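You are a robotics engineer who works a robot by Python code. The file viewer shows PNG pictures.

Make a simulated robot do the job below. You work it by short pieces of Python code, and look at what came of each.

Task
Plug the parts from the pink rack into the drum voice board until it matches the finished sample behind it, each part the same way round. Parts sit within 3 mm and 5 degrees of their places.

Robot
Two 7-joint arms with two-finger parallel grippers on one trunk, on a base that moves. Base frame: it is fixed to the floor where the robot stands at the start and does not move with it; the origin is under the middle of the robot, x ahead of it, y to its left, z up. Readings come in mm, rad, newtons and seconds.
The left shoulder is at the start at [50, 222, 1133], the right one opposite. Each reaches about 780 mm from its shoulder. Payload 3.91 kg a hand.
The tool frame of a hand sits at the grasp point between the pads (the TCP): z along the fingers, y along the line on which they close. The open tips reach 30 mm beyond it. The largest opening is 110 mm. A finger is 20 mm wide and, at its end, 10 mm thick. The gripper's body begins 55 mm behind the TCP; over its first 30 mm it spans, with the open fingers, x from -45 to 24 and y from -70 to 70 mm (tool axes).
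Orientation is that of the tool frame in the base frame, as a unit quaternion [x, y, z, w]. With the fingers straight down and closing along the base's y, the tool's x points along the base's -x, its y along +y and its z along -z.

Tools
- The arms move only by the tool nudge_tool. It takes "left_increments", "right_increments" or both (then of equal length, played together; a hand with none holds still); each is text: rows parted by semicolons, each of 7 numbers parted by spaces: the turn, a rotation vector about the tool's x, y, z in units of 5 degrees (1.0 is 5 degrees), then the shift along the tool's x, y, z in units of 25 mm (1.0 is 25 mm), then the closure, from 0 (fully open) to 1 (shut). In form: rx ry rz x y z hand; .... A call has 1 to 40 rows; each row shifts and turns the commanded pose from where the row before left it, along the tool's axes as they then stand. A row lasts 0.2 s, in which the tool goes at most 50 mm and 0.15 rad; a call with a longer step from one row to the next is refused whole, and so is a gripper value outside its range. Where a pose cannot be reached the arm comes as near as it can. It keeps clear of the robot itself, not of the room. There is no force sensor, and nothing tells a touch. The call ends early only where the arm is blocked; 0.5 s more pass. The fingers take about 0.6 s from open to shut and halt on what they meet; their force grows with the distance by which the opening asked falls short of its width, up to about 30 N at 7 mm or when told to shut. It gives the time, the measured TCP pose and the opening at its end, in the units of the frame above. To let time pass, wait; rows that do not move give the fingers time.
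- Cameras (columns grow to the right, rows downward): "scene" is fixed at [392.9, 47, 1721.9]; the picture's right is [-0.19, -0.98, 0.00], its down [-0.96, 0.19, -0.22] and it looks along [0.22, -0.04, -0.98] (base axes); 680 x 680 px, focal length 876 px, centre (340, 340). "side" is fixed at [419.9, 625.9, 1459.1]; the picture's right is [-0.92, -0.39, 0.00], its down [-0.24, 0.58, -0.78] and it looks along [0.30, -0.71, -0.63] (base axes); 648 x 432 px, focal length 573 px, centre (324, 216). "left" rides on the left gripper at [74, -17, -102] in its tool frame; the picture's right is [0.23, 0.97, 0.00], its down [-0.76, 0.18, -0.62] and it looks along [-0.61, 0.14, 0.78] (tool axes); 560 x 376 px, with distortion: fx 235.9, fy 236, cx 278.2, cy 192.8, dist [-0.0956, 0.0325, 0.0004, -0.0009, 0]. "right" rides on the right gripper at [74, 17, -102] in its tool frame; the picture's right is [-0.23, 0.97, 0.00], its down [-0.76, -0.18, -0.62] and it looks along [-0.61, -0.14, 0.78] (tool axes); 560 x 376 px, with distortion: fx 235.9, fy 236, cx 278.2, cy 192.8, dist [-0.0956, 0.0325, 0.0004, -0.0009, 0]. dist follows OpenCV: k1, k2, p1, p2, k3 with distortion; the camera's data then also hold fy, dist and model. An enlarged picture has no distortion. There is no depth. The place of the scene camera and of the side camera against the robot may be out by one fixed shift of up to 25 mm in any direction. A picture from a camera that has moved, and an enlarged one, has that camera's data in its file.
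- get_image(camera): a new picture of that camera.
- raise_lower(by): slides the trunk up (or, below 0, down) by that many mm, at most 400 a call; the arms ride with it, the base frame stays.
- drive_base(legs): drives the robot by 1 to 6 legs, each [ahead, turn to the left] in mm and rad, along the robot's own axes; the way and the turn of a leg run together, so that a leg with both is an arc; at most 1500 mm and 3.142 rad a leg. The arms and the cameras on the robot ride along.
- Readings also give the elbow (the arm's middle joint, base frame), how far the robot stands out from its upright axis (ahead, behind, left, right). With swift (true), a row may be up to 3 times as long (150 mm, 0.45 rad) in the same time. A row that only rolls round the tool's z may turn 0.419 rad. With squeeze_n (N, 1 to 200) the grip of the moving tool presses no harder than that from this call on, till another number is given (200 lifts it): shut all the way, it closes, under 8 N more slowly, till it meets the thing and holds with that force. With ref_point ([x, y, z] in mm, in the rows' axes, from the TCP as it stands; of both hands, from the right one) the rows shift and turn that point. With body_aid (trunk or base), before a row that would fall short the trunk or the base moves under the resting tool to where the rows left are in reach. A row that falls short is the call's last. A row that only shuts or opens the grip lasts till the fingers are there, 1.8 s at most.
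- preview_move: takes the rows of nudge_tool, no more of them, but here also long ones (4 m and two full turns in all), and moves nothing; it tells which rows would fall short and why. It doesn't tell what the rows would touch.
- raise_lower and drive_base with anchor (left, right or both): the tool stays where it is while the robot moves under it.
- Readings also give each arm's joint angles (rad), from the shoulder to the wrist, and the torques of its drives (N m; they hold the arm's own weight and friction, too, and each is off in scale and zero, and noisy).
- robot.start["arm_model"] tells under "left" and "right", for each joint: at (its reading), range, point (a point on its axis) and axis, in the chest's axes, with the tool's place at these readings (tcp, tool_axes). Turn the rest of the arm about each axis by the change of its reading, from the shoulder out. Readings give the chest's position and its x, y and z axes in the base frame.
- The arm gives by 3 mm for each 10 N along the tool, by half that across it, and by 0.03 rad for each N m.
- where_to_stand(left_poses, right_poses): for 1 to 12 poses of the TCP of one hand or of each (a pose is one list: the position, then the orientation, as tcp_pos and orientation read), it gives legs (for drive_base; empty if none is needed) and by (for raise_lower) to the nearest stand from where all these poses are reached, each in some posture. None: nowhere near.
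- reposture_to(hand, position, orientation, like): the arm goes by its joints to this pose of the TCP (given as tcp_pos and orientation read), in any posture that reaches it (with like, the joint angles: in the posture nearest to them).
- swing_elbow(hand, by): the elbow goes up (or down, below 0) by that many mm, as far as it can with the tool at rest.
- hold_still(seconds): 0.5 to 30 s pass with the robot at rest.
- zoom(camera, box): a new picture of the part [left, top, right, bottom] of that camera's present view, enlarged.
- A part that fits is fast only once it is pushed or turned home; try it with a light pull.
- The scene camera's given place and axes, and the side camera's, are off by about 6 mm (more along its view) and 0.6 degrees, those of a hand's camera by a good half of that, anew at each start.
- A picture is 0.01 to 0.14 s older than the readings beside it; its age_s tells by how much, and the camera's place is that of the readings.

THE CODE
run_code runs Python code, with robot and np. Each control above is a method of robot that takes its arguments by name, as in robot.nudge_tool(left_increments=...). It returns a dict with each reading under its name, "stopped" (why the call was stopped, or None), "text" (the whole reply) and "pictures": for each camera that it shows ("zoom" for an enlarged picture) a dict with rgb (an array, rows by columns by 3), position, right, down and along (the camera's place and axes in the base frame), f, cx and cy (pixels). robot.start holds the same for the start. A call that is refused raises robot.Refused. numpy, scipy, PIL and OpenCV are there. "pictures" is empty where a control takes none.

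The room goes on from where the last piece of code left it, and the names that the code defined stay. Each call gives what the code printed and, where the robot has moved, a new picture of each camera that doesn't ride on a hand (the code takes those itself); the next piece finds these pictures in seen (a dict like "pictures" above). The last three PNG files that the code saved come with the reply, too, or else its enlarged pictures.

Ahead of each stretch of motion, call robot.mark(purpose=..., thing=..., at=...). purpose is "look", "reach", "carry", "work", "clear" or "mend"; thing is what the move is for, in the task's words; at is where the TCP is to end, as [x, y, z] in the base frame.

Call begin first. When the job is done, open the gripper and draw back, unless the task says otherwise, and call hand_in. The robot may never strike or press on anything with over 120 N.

Request:
begin()

```text
The code runs in /workdir/runs/start0.
time: 0.0
left_tcp_pos: [371.7, 155.8, 1112.0]
left_orientation: [0.0, 1.0, 0.0, 0.0]
left_width: 110.0
left_joint angles: [1.902, 0.749, -1.386, 1.918, -1.19, 1.861, -1.892]
left_joint torques: [10.38, -1.29, 5.38, -2.28, 0.13, 0.1, -0.08]
left_elbow: [268.4, 410.2, 1210.5]
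right_tcp_pos: [362.6, -178.4, 1104.2]
right_orientation: [-0.001, 1.0, 0.0, 0.0]
right_width: 110.0
right_joint angles: [1.679, 0.784, -1.124, 1.983, -1.269, 2.011, -1.857]
right_joint torques: [10.02, -0.87, 5.7, -0.71, -0.07, 0.03, -0.1]
right_elbow: [272.0, -421.4, 1166.1]
trunk travel left (down, up): [-375.0, 107.0]
robot x, y, heading: [3.1, -0.3, -0.0]
stands out: [417.0, 293.0, 474.0, 488.0]
chest position: [-0.6, 0.1, 1132.4]
chest axes: [[1.0, 0.0, 0.0], [0.0, 1.0, 0.0], [0.0, 0.0, 1.0]]
at 0 s; pictures: scene, side
```

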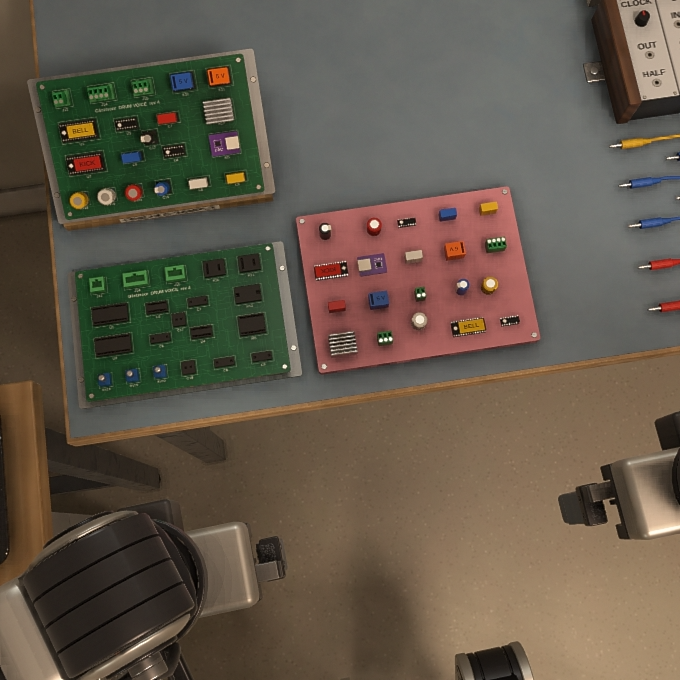

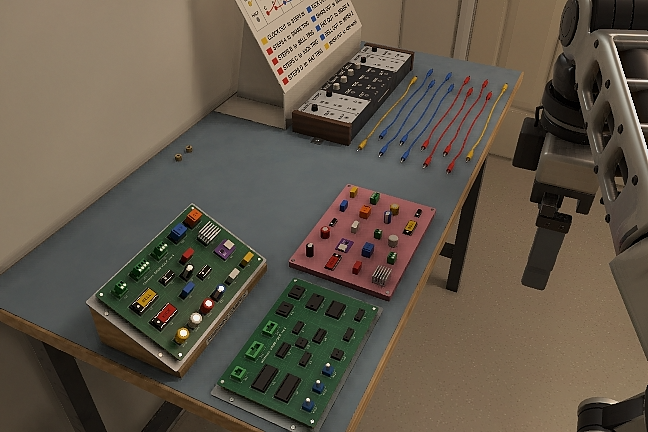

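```python
from PIL import Image
import cv2, json
print(robot.start.keys())
print(robot.start['arm_model'])
for k,v in robot.start['pictures'].items():
    print(k,{a:b for a,b in v.items() if a!='rgb'}, v['rgb'].shape)
def save(p,name):
    Image.fromarray(np.array(p['rgb'],dtype=np.uint8)).save(name)
Z={}
for nm,box in [('sample',[20,30,290,240]),('board',[55,220,315,420]),('rack',[285,175,550,385])]:
    r=robot.zoom(camera='scene',box=box)
    p=r['pictures']['zoom']; Z[nm]=p
    print({a:b for a,b in p.items() if a!='rgb'}, p['rgb'].shape)
    save(p,nm+'.png')
```

```text
dict_keys(['stopped', 'text', 'time', 'left_tcp_pos', 'left_orientation', 'left_width', 'left_joint angles', 'left_joint torques', 'left_elbow', 'right_tcp_pos', 'right_orientation', 'right_width', 'right_joint angles', 'right_joint torques', 'right_elbow', 'trunk travel left (down, up)', 'robot x, y, heading', 'stands out', 'chest position', 'chest axes', 'pictures', 'arm_model'])
{'left': {'at': [1.90189, 0.7491, -1.38597, 1.91829, -1.18944, 1.86122, -1.89229], 'range': [[-1.15192, 2.96706], [-0.40143, 2.56563], [-2.56563, 2.56563], [0.03491, 2.51327], [-2.86234, 2.86234], [-2.00713, 2.00713], [-3.00197, 3.00197]], 'point': [[50.0, 157.8, 0.0], [50.0, 222.2, 0.0], [111.8, 283.0, 21.3], [267.6, 410.5, 78.7], [312.4, 334.7, 112.3], [371.8, 156.7, 168.4], [371.9, 156.7, 113.4]], 'axis': [[0.0, -1.0, 0.0], [-0.3251, 0.0, 0.9457], [-0.6925, -0.681, -0.2381], [0.4379, -0.1345, -0.8889], [-0.3032, 0.9087, -0.2869], [0.9485, 0.3167, 0.0007], [-0.0008, 0.0003, 1.0]], 'slides': [False, False, False, False, False, False, False], 'tcp': [372.0, 156.7, -21.6], 'tool_axes': [[-1.0, -0.0008, -0.0008], [-0.0008, 1.0, -0.0003], [0.0008, -0.0003, -1.0]]}, 'right': {'at': [1.67848, 0.78453, -1.12382, 1.98304, -1.26868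, 2.00992, -1.85738], 'range': [[-1.15192, 2.96706], [-0.40143, 2.56563], [-2.56563, 2.56563], [0.03491, 2.51327], [-2.86234, 2.86234], [-2.00713, 2.00713], [-3.00197, 3.00197]], 'point': [[50.0, -157.8, 0.0], [50.0, -222.2, 0.0], [112.8, -285.3, 6.8], [271.1, -419.7, 32.6], [312.3, -347.6, 77.3], [362.4, -177.6, 160.7], [362.4, -177.6, 105.7]], 'axis': [[0.0, -1.0, 0.0], [0.1075, 0.0, -0.9942], [0.7037, -0.7064, 0.0761], [-0.4005, -0.3059, 0.8637], [0.2558, 0.8678, 0.426], [-0.9592, 0.2828, 0.0], [0.0003, 0.0008, -1.0]], 'slides': [False, False, False, False, False, False, False], 'tcp': [362.5, -177.5, -29.3], 'tool_axes': [[-1.0, 0.0001, -0.0003], [0.0001, 1.0, 0.0008], [0.0003, 0.0008, -1.0]]}}
scene {'position': array([ 392.9,   47. , 1721.9]), 'right': array([-0.192 , -0.9814,  0.    ]), 'down': array([-0.9573,  0.1873, -0.2202]), 'along': array([ 0.2161, -0.0423, -0.9754]), 'f': 876.0, 'cx': 340.0, 'cy': 340.0, 'age_s': 0.104} (680, 680, 3)
right {'position': array([ 287.6, -160.2, 1204.8]), 'right': array([0.2259, 0.9741, 0.0014]), 'down': array([ 0.7617, -0.1775,  0.6231]), 'along': array([ 0.6072, -0.1397, -0.7821]), 'f': 235.9, 'cx': 278.2, 'cy': 192.8, 'fy': 236.0, 'dist': array([-0.0956,  0.0325,  0.0004, -0.0009,  0.    ]), 'model': 'radial', 'age_s': 0.085} (376, 560, 3)
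left {'position': array([ 299.2,  139.3, 1212. ]), 'right': array([-0.2294,  0.9734, -0.0023]), 'down': array([0.7611, 0.1808, 0.623 ]), 'along': array([ 0.6067,  0.1412, -0.7823]), 'f': 235.9, 'cx': 278.2, 'cy': 192.8, 'fy': 236.0, 'dist': array([-0.0956,  0.0325,  0.0004, -0.0009,  0.    ]), 'model': 'radial', 'age_s': 0.079} (376, 560, 3)
side {'position': array([ 419.9,  625.9, 1459.1]), 'right': array([-0.9216, -0.3881,  0.    ]), 'down': array([-0.245 ,  0.5818, -0.7755]), 'along': array([ 0.301 , -0.7147, -0.6313]), 'f': 573.3, 'cx': 324.0, 'cy': 216.0, 'age_s': 0.113} (432, 648, 3)
{'position': array([ 392.9,   47. , 1721.9]), 'right': array([-0.192 , -0.9814,  0.    ]), 'down': array([-0.9573,  0.1873, -0.2202]), 'along': array([ 0.2161, -0.0423, -0.9754]), 'f': 2206.2, 'cx': 805.9, 'cy': 856.3, 'age_s': 0.104} (680, 680, 3)
{'position': array([ 392.9,   47. , 1721.9]), 'right': array([-0.192 , -0.9814,  0.    ]), 'down': array([-0.9573,  0.1873, -0.2202]), 'along': array([ 0.2161, -0.0423, -0.9754]), 'f': 2291.1, 'cx': 745.4, 'cy': 392.3, 'age_s': 0.104} (680, 680, 3)
{'position': array([ 392.9,   47. , 1721.9]), 'right': array([-0.192 , -0.9814,  0.    ]), 'down': array([-0.9573,  0.1873, -0.2202]), 'along': array([ 0.2161, -0.0423, -0.9754]), 'f': 2247.9, 'cx': 141.1, 'cy': 494.0, 'age_s': 0.104} (680, 680, 3)
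at 0 s; pictures: sample.png, board.png, rack.png
```

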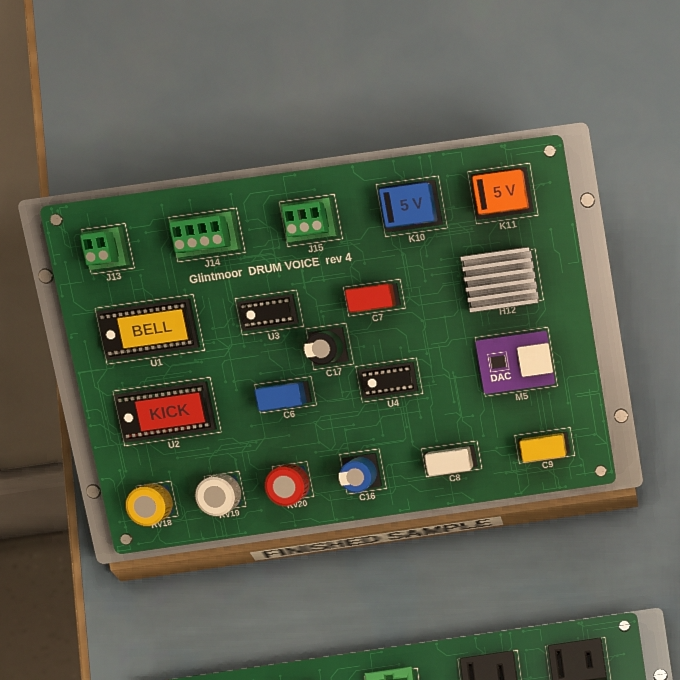

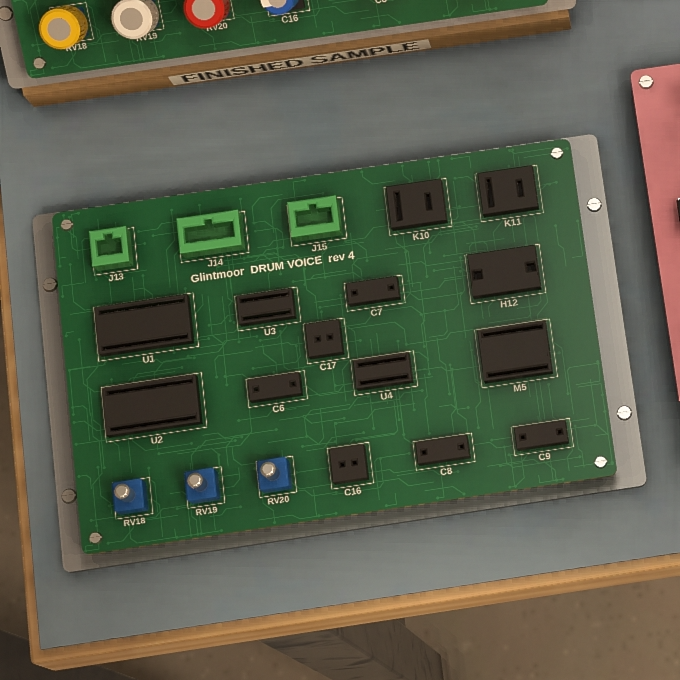

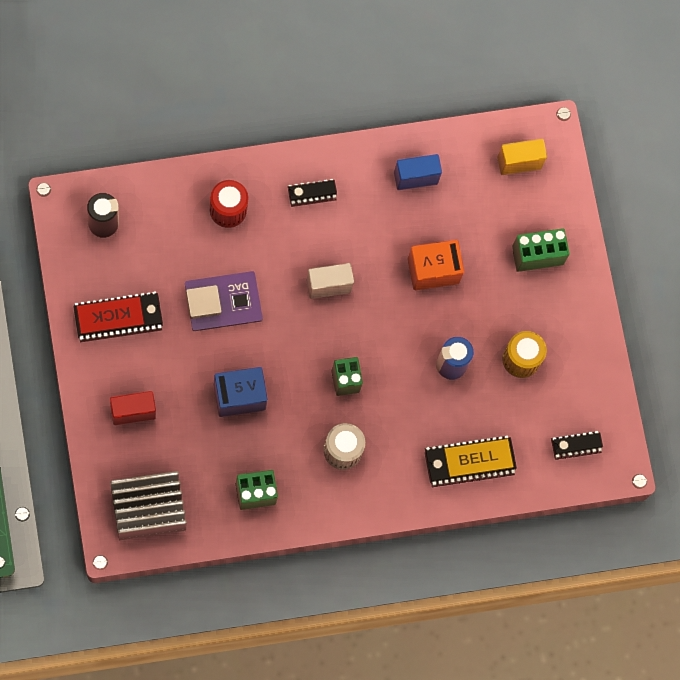

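```python
def zm(cam,box,name=None):
    r=robot.zoom(camera=cam,box=box)
    p=r['pictures']['zoom']
    if name: save(p,name+'.png'); Z[name]=p
    return p
zm('scene',[35,60,155,180],'s1');zm('scene',[150,50,270,170],'s2');zm('scene',[50,120,170,240],'s3')
print(Z['s1']['f'])
```

```text
4964.1
at 0 s; pictures: s1.png, s2.png, s3.png
```

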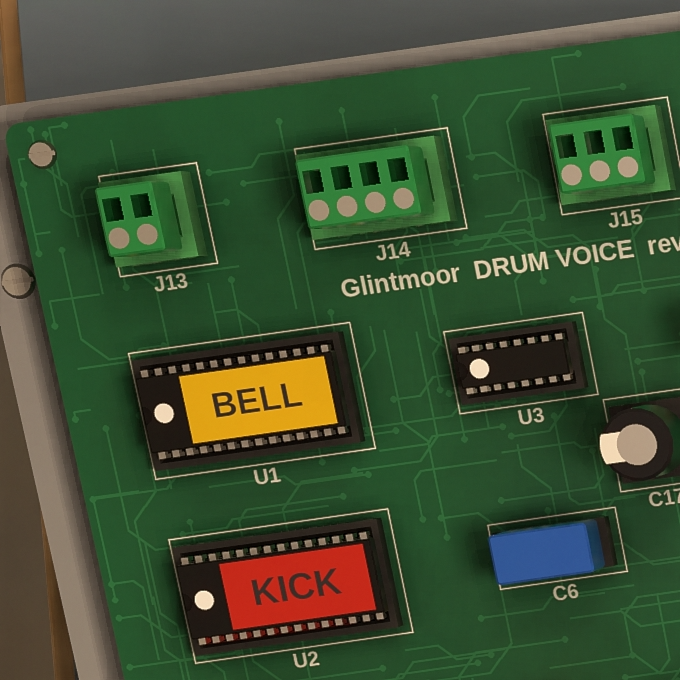

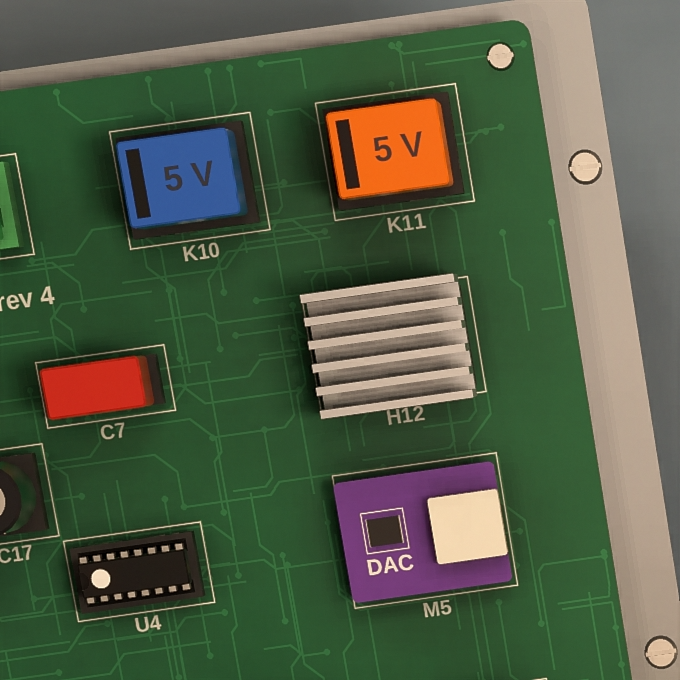

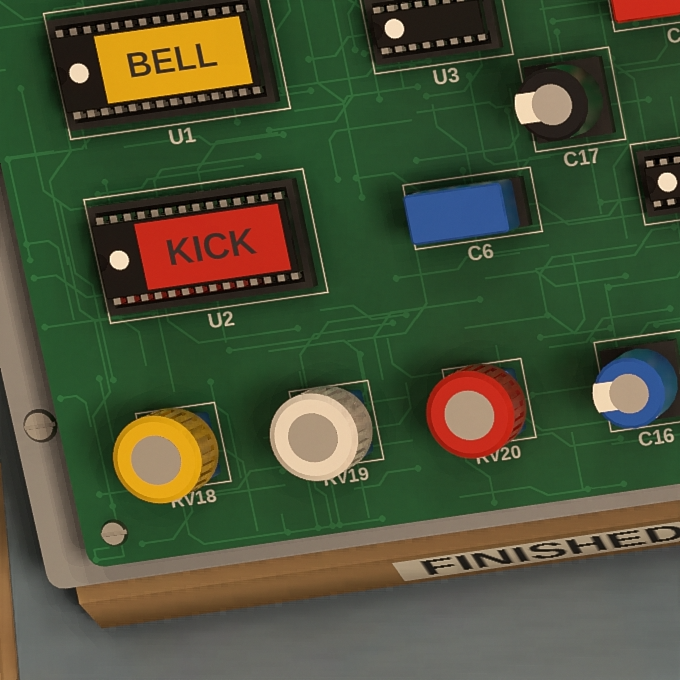

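```python
zm('side',[80,195,280,385],'d_sample');zm('side',[205,270,395,432],'d_board');zm('side',[280,175,445,305],'d_rack')
print(Z['d_sample']['rgb'].shape,Z['d_sample']['f'])
```

```text
(432, 648, 3) 1303.5
at 0 s; pictures: d_sample.png, d_board.png, d_rack.png
```

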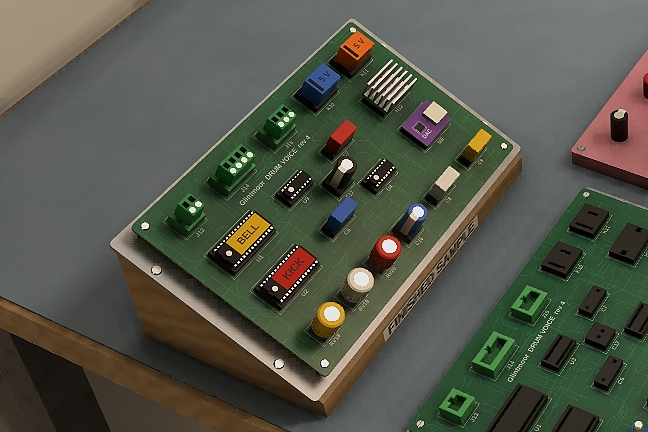

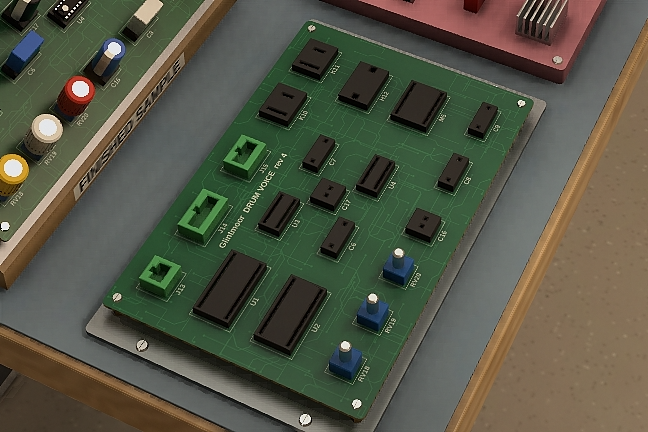

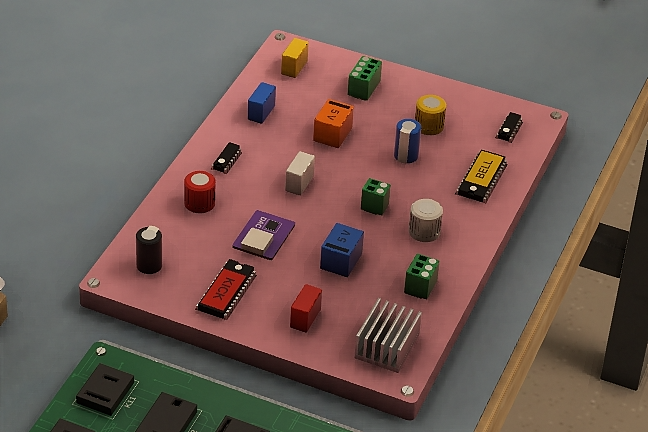

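```python
zm('scene',[70,255,184,369],'b1');zm('scene',[170,235,284,349],'b2');zm('scene',[85,305,199,419],'b3');
```

```text
at 0 s; pictures: b1.png, b2.png, b3.png
```

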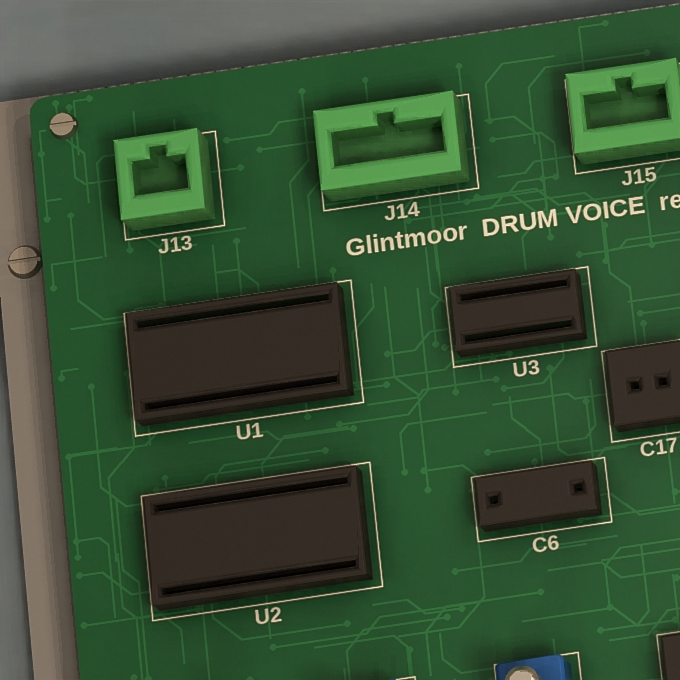

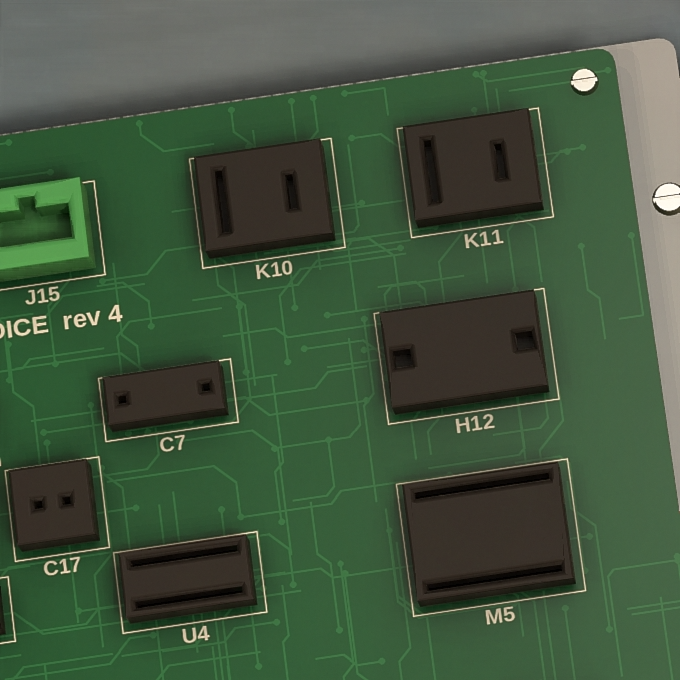

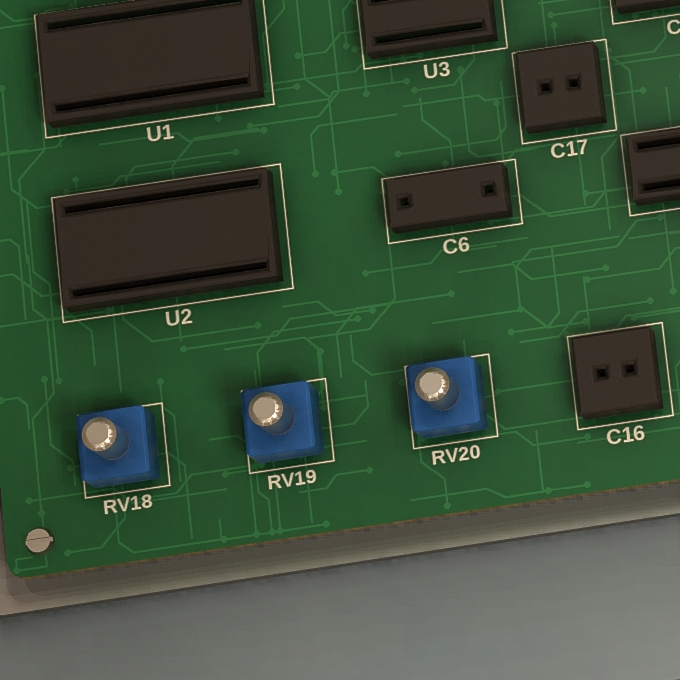

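```python
zm('scene',[175,285,289,399],'b4');zm('scene',[292,195,406,309],'r1');zm('scene',[305,275,419,389],'r2');
```

```text
at 0 s; pictures: b4.png, r1.png, r2.png
```

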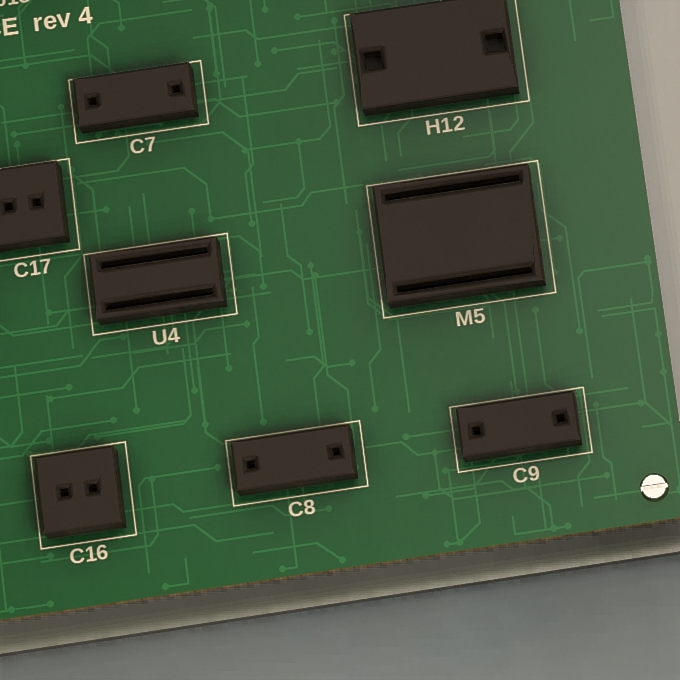

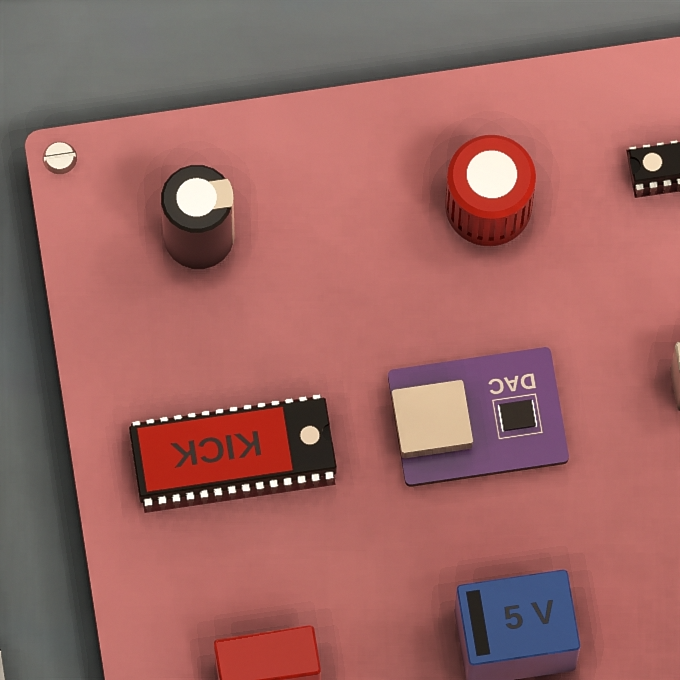

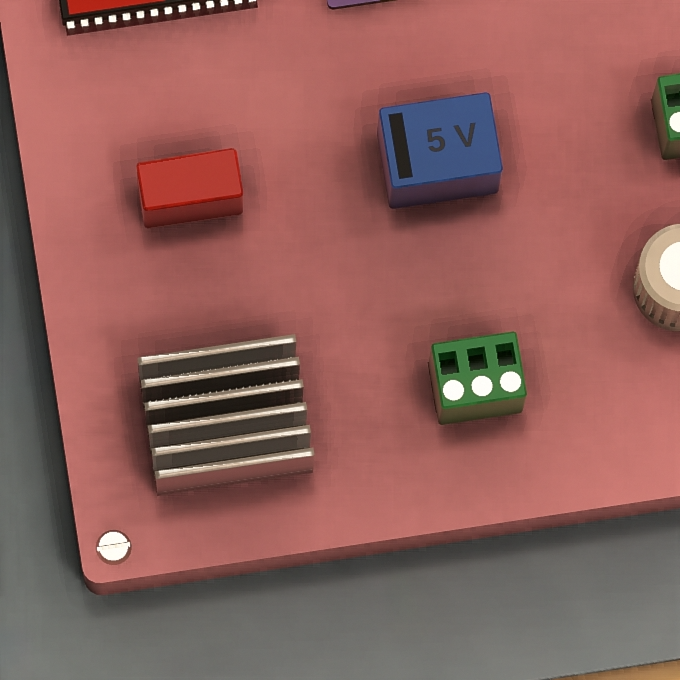

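```python
zm('scene',[400,180,514,294],'r3');zm('scene',[430,245,544,359],'r4');zm('scene',[365,235,479,349],'r5');
```

```text
at 0 s; pictures: r3.png, r4.png, r5.png
```

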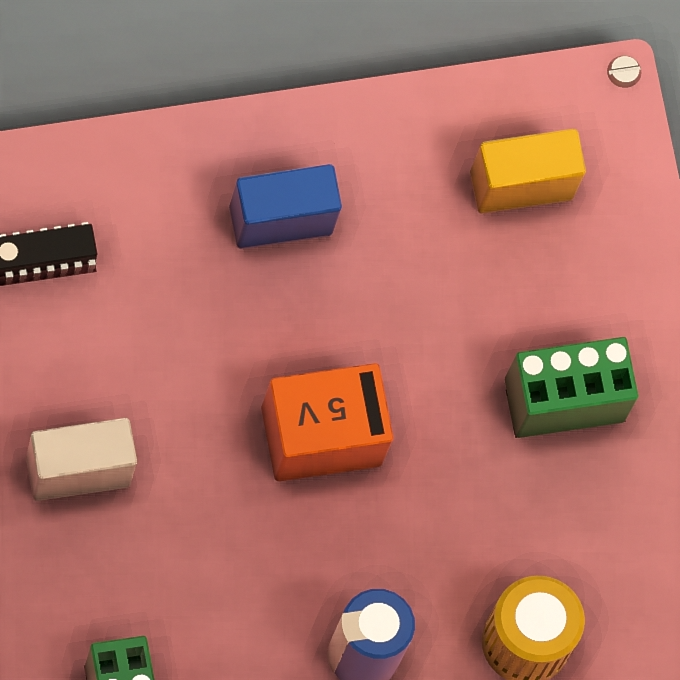

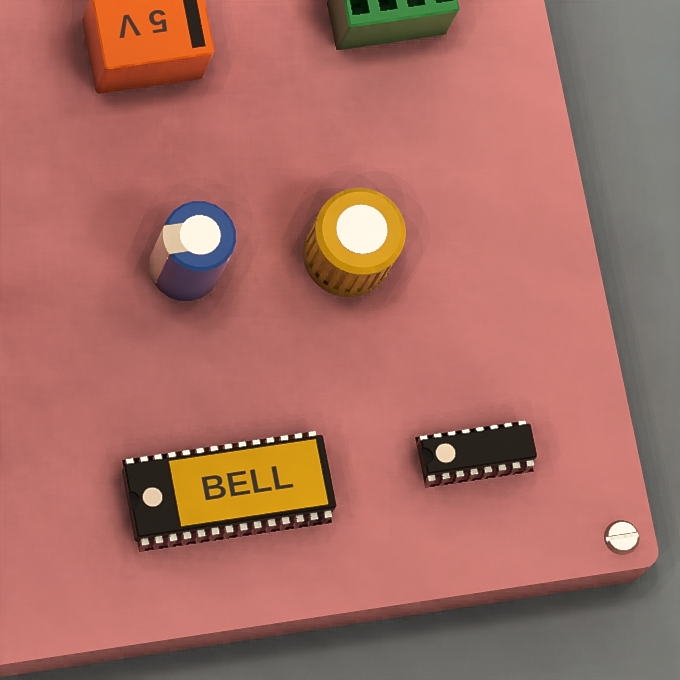

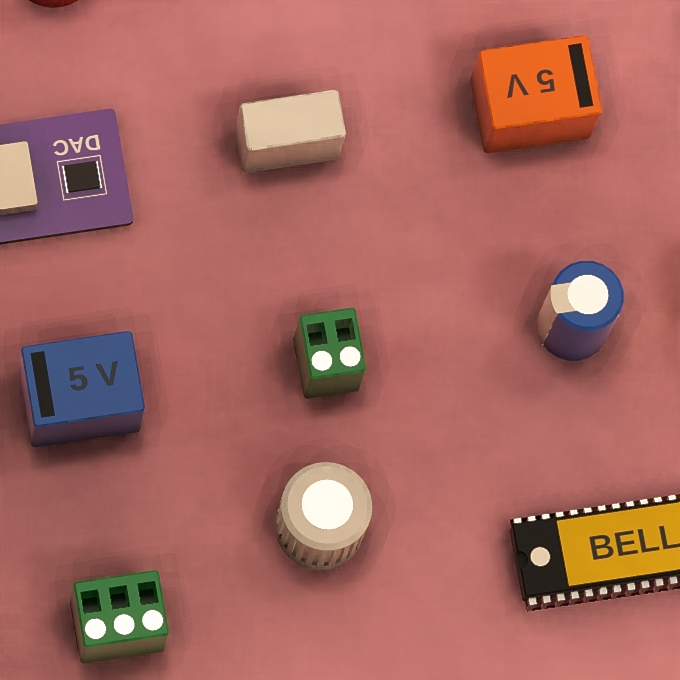

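```python
for c in ['left','right']:
    r=robot.get_image(camera=c); p=r['pictures'][c]; Z[c+'0']=p; save(p,c+'0.png')
    print({a:b for a,b in p.items() if a!='rgb'})
print(r['text'])
p=zm('left',[200,100,400,260],'lz0'); print({a:b for a,b in p.items() if a!='rgb'},p['rgb'].shape)
```

```text
{'position': array([ 299.2,  139.3, 1212. ]), 'right': array([-0.2294,  0.9734, -0.0023]), 'down': array([0.7611, 0.1808, 0.623 ]), 'along': array([ 0.6067,  0.1412, -0.7823]), 'f': 235.9, 'cx': 278.2, 'cy': 192.8, 'fy': 236.0, 'dist': array([-0.0956,  0.0325,  0.0004, -0.0009,  0.    ]), 'model': 'radial', 'age_s': 0.079}
{'position': array([ 287.6, -160.2, 1204.8]), 'right': array([0.2259, 0.9741, 0.0014]), 'down': array([ 0.7617, -0.1775,  0.6231]), 'along': array([ 0.6072, -0.1397, -0.7821]), 'f': 235.9, 'cx': 278.2, 'cy': 192.8, 'fy': 236.0, 'dist': array([-0.0956,  0.0325,  0.0004, -0.0009,  0.    ]), 'model': 'radial', 'age_s': 0.085}
taken
{'position': array([ 299.2,  139.3, 1212. ]), 'right': array([-0.2294,  0.9734, -0.0023]), 'down': array([0.7611, 0.1808, 0.623 ]), 'along': array([ 0.6067,  0.1412, -0.7823]), 'f': 534.0, 'cx': 227.1, 'cy': 218.4, 'age_s': 0.079} (375, 560, 3)
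at 0 s; pictures: left0.png, right0.png, lz0.png
```

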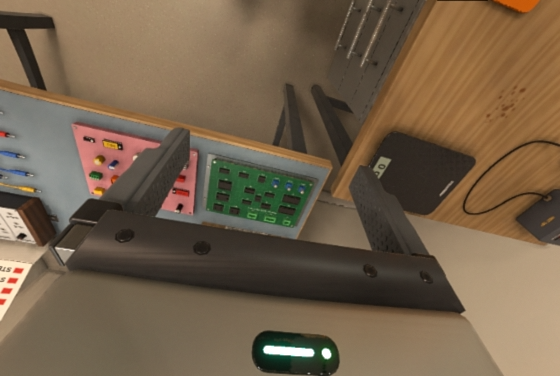

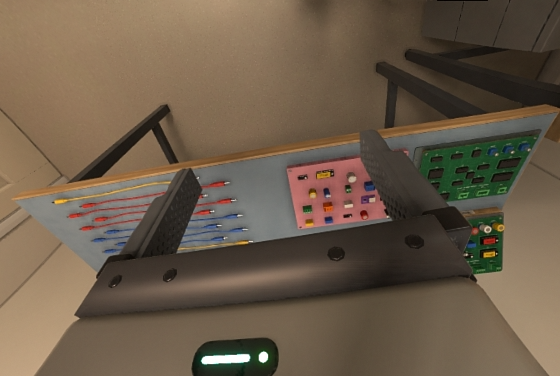

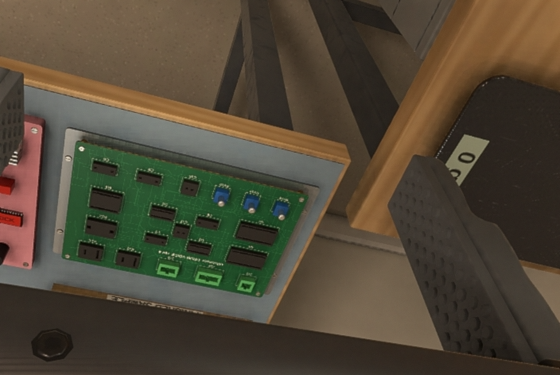

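```python
import pickle, time
from scipy.spatial.transform import Rotation as Rot
from scipy.optimize import least_squares
SZ={'scene':(680,680),'side':(648,432),'left':(560,376),'right':(560,376)}
F0={'scene':876.,'side':573.3,'left':235.9,'right':235.9}
class View: pass
def mosaic(cam,box,S=6.0):
    W,H=SZ[cam]; bw,bh=W/S,H/S
    l,t,r_,b=box
    nx=max(1,int(np.ceil((r_-l-bw)/(bw*0.9)))+1); ny=max(1,int(np.ceil((b-t-bh)/(bh*0.9)))+1)
    xs=np.linspace(l,r_-bw,nx) if nx>1 else [(l+r_-bw)/2]; ys=np.linspace(t,b-bh,ny) if ny>1 else [(t+b-bh)/2]
    ps=[]
    for y in ys:
        for x in xs:
            x=min(max(x,0),W-bw); y=min(max(y,0),H-bh)
            ps.append(robot.zoom(camera=cam,box=[float(x),float(y),float(x+bw),float(y+bh)])['pictures']['zoom'])
    f=F0[cam]*S
    ex=np.array([[(0-p['cx'])/p['f'],(0-p['cy'])/p['f'],(p['rgb'].shape[1]-p['cx'])/p['f'],(p['rgb'].shape[0]-p['cy'])/p['f']] for p in ps])
    x0,y0=ex[:,0].min(),ex[:,1].min(); x1,y1=ex[:,2].max(),ex[:,3].max()
    Wm,Hm=int((x1-x0)*f),int((y1-y0)*f); cx,cy=-x0*f,-y0*f
    acc=np.zeros((Hm,Wm,3),np.float32); ws=np.zeros((Hm,Wm),np.float32)
    for p in ps:
        im=np.array(p['rgb'],np.float32); h,w=im.shape[:2]; s=f/p['f']
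        M=np.array([[s,0,(0.5-p['cx'])*s+cx-0.5],[0,s,(0.5-p['cy'])*s+cy-0.5]])
        wx=np.minimum(np.arange(w),np.arange(w)[::-1]); wy=np.minimum(np.arange(h),np.arange(h)[::-1])
        wt=np.clip(np.minimum(wx[None,:],wy[:,None]).astype(np.float32),0,25)**2
        a=cv2.warpAffine(im,M,(Wm,Hm),flags=cv2.INTER_CUBIC,borderMode=cv2.BORDER_REPLICATE); ww=cv2.warpAffine(wt,M,(Wm,Hm))
        acc+=a*ww[...,None]; ws+=ww
    v=View(); v.img=np.clip(acc/np.maximum(ws,1e-6)[...,None],0,255).astype(np.uint8)
    v.cam=cam; v.f=f; v.cx=cx-0.5; v.cy=cy-0.5
    p=ps[0]; v.pos0=np.array(p['position'],float); R=np.array([p['right'],p['down'],p['along']],float).T
    v.R0=Rot.from_matrix(R).as_matrix(); v.pos=v.pos0.copy(); v.R=v.R0.copy(); v.n=len(ps)
    return v
def proj(v,P):
    q=(np.asarray(P,float)-v.pos)@v.R
    return np.stack([v.f*q[...,0]/q[...,2]+v.cx, v.f*q[...,1]/q[...,2]+v.cy],-1)
def ray(v,uv):
    uv=np.asarray(uv,float)
    d=np.stack([(uv[...,0]-v.cx)/v.f,(uv[...,1]-v.cy)/v.f,np.ones(uv.shape[:-1])],-1)@v.R.T
    return d/np.linalg.norm(d,axis=-1,keepdims=True)
def onz(v,uv,z):
    d=ray(v,uv); return v.pos+d*((z-v.pos[2])/d[...,2])[...,None]
def tri(obs):
    A=np.zeros((3,3));b=np.zeros(3)
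    for v,uv in obs:
        d=ray(v,uv); M=np.eye(3)-np.outer(d,d); A+=M; b+=M@v.pos
    P=np.linalg.solve(A,b)
    return P,[np.linalg.norm(np.cross(P-v.pos,ray(v,uv))) for v,uv in obs]
def sv(a,name): Image.fromarray(np.ascontiguousarray(a)).save(name+'.png')
t=time.time()
Vs=mosaic('scene',[20,35,560,420]); Vd=mosaic('side',[80,175,445,432])
Vl=mosaic('left',[65,110,335,240]); Vr=mosaic('right',[275,120,555,280])
print(time.time()-t,[(v.img.shape,v.n) for v in (Vs,Vd,Vl,Vr)])
sv(Vs.img,'Vs');sv(Vd.img,'Vd');sv(Vl.img,'Vl');sv(Vr.img,'Vr')
print(robot.get_image(camera='scene').keys())
```

```text
38.356327295303345 [((2310, 3240, 3), 24), ((1541, 2189, 3), 16), ((847, 1714, 3), 12), ((1047, 1814, 3), 12)]
dict_keys(['stopped', 'text', 'taken', 'pictures'])
at 0 s; pictures: Vl.png, Vr.png
```

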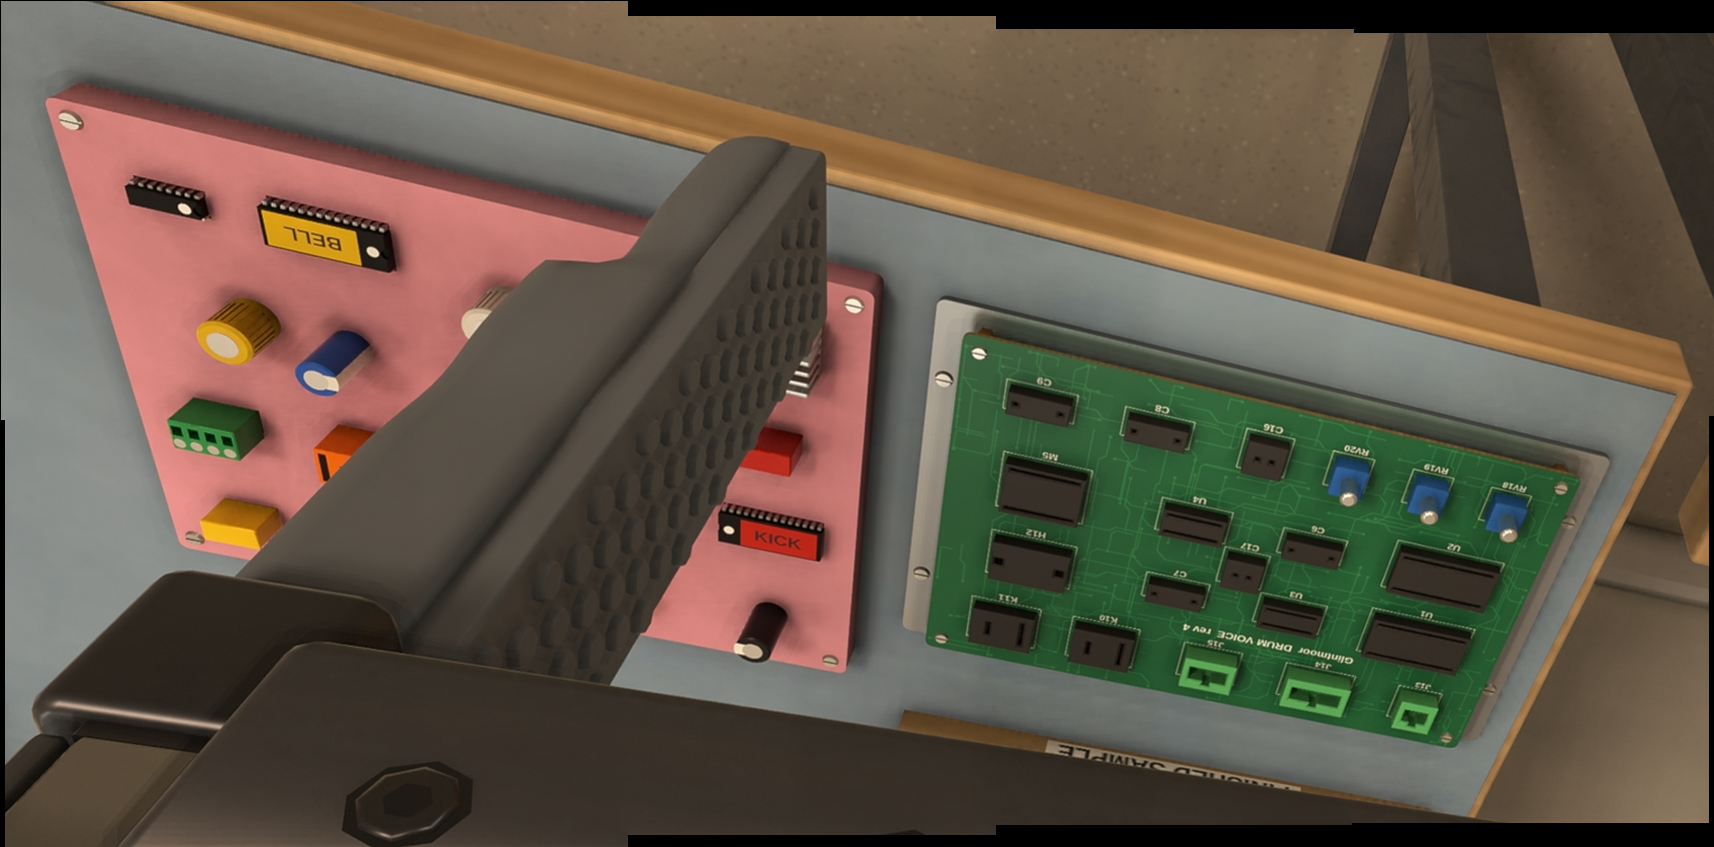

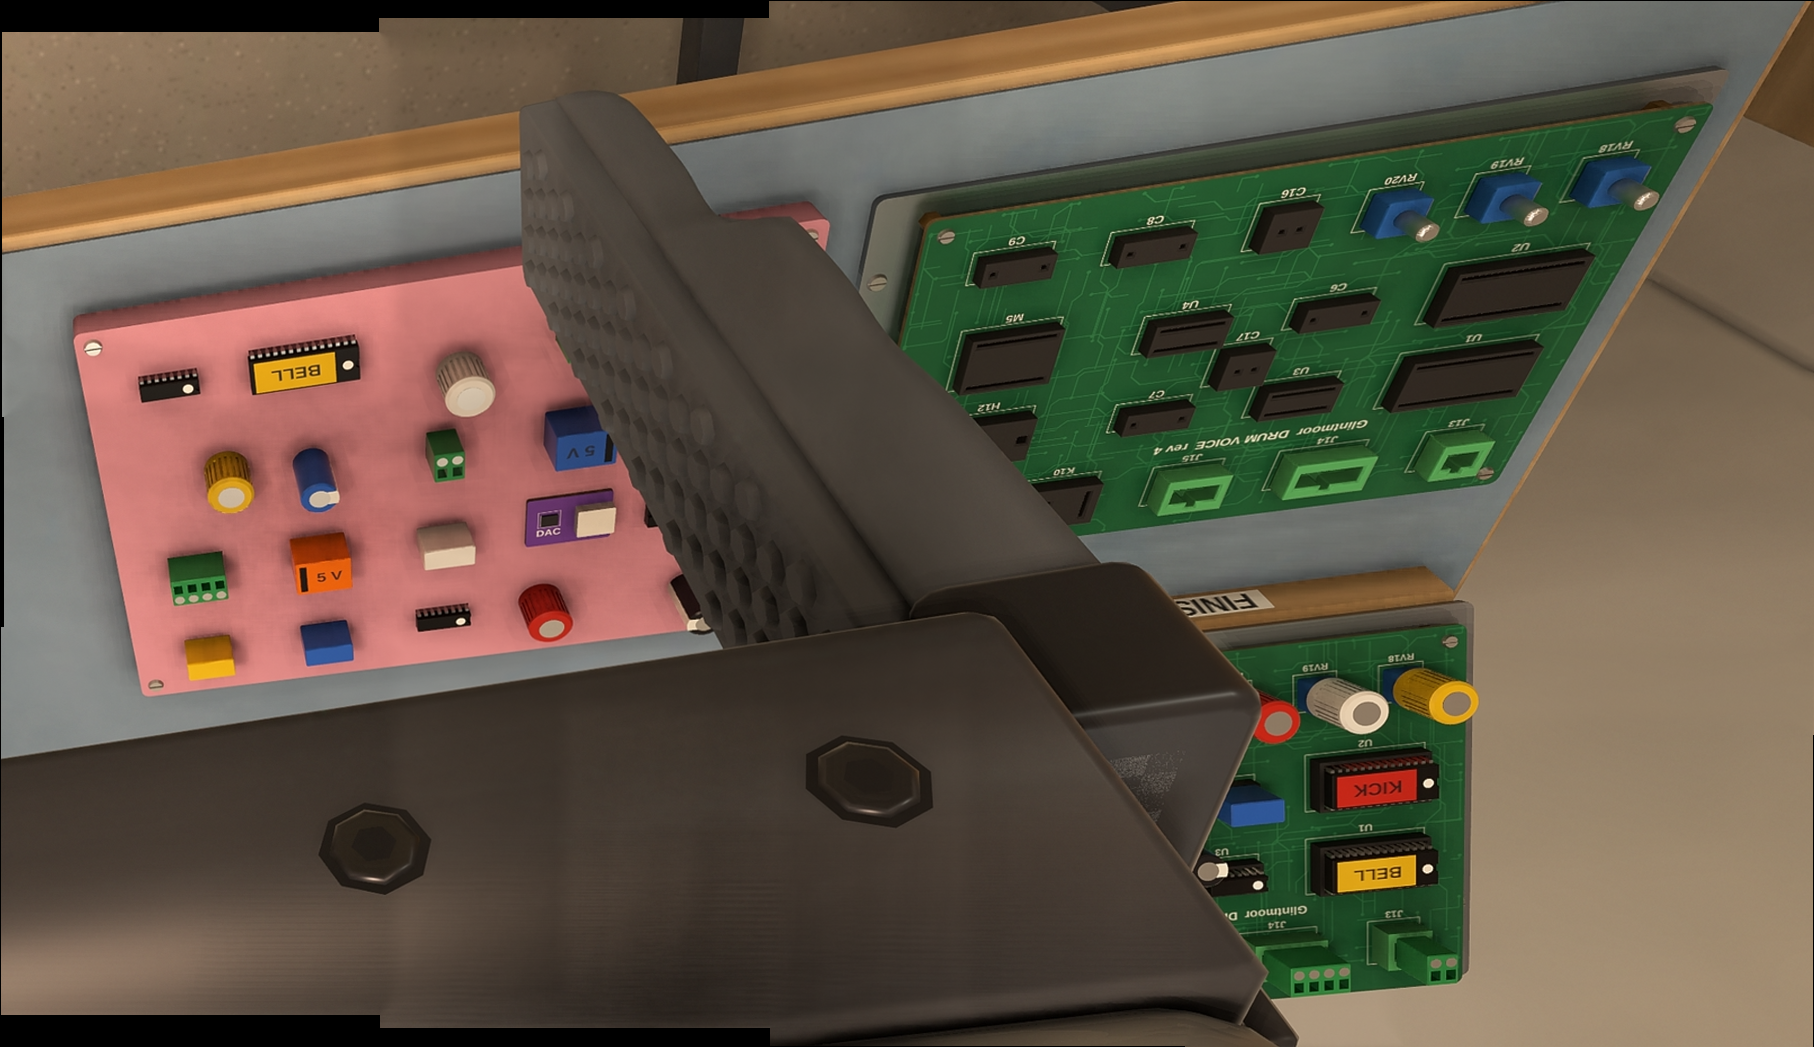

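```python
sv(Vs.img[1100:2310,200:1800],'a'); sv(Vs.img[850:2100,1600:3240],'b'); sv(Vd.img[:,700:],'c')
```

```text
at 0 s; pictures: a.png, b.png, c.png
```

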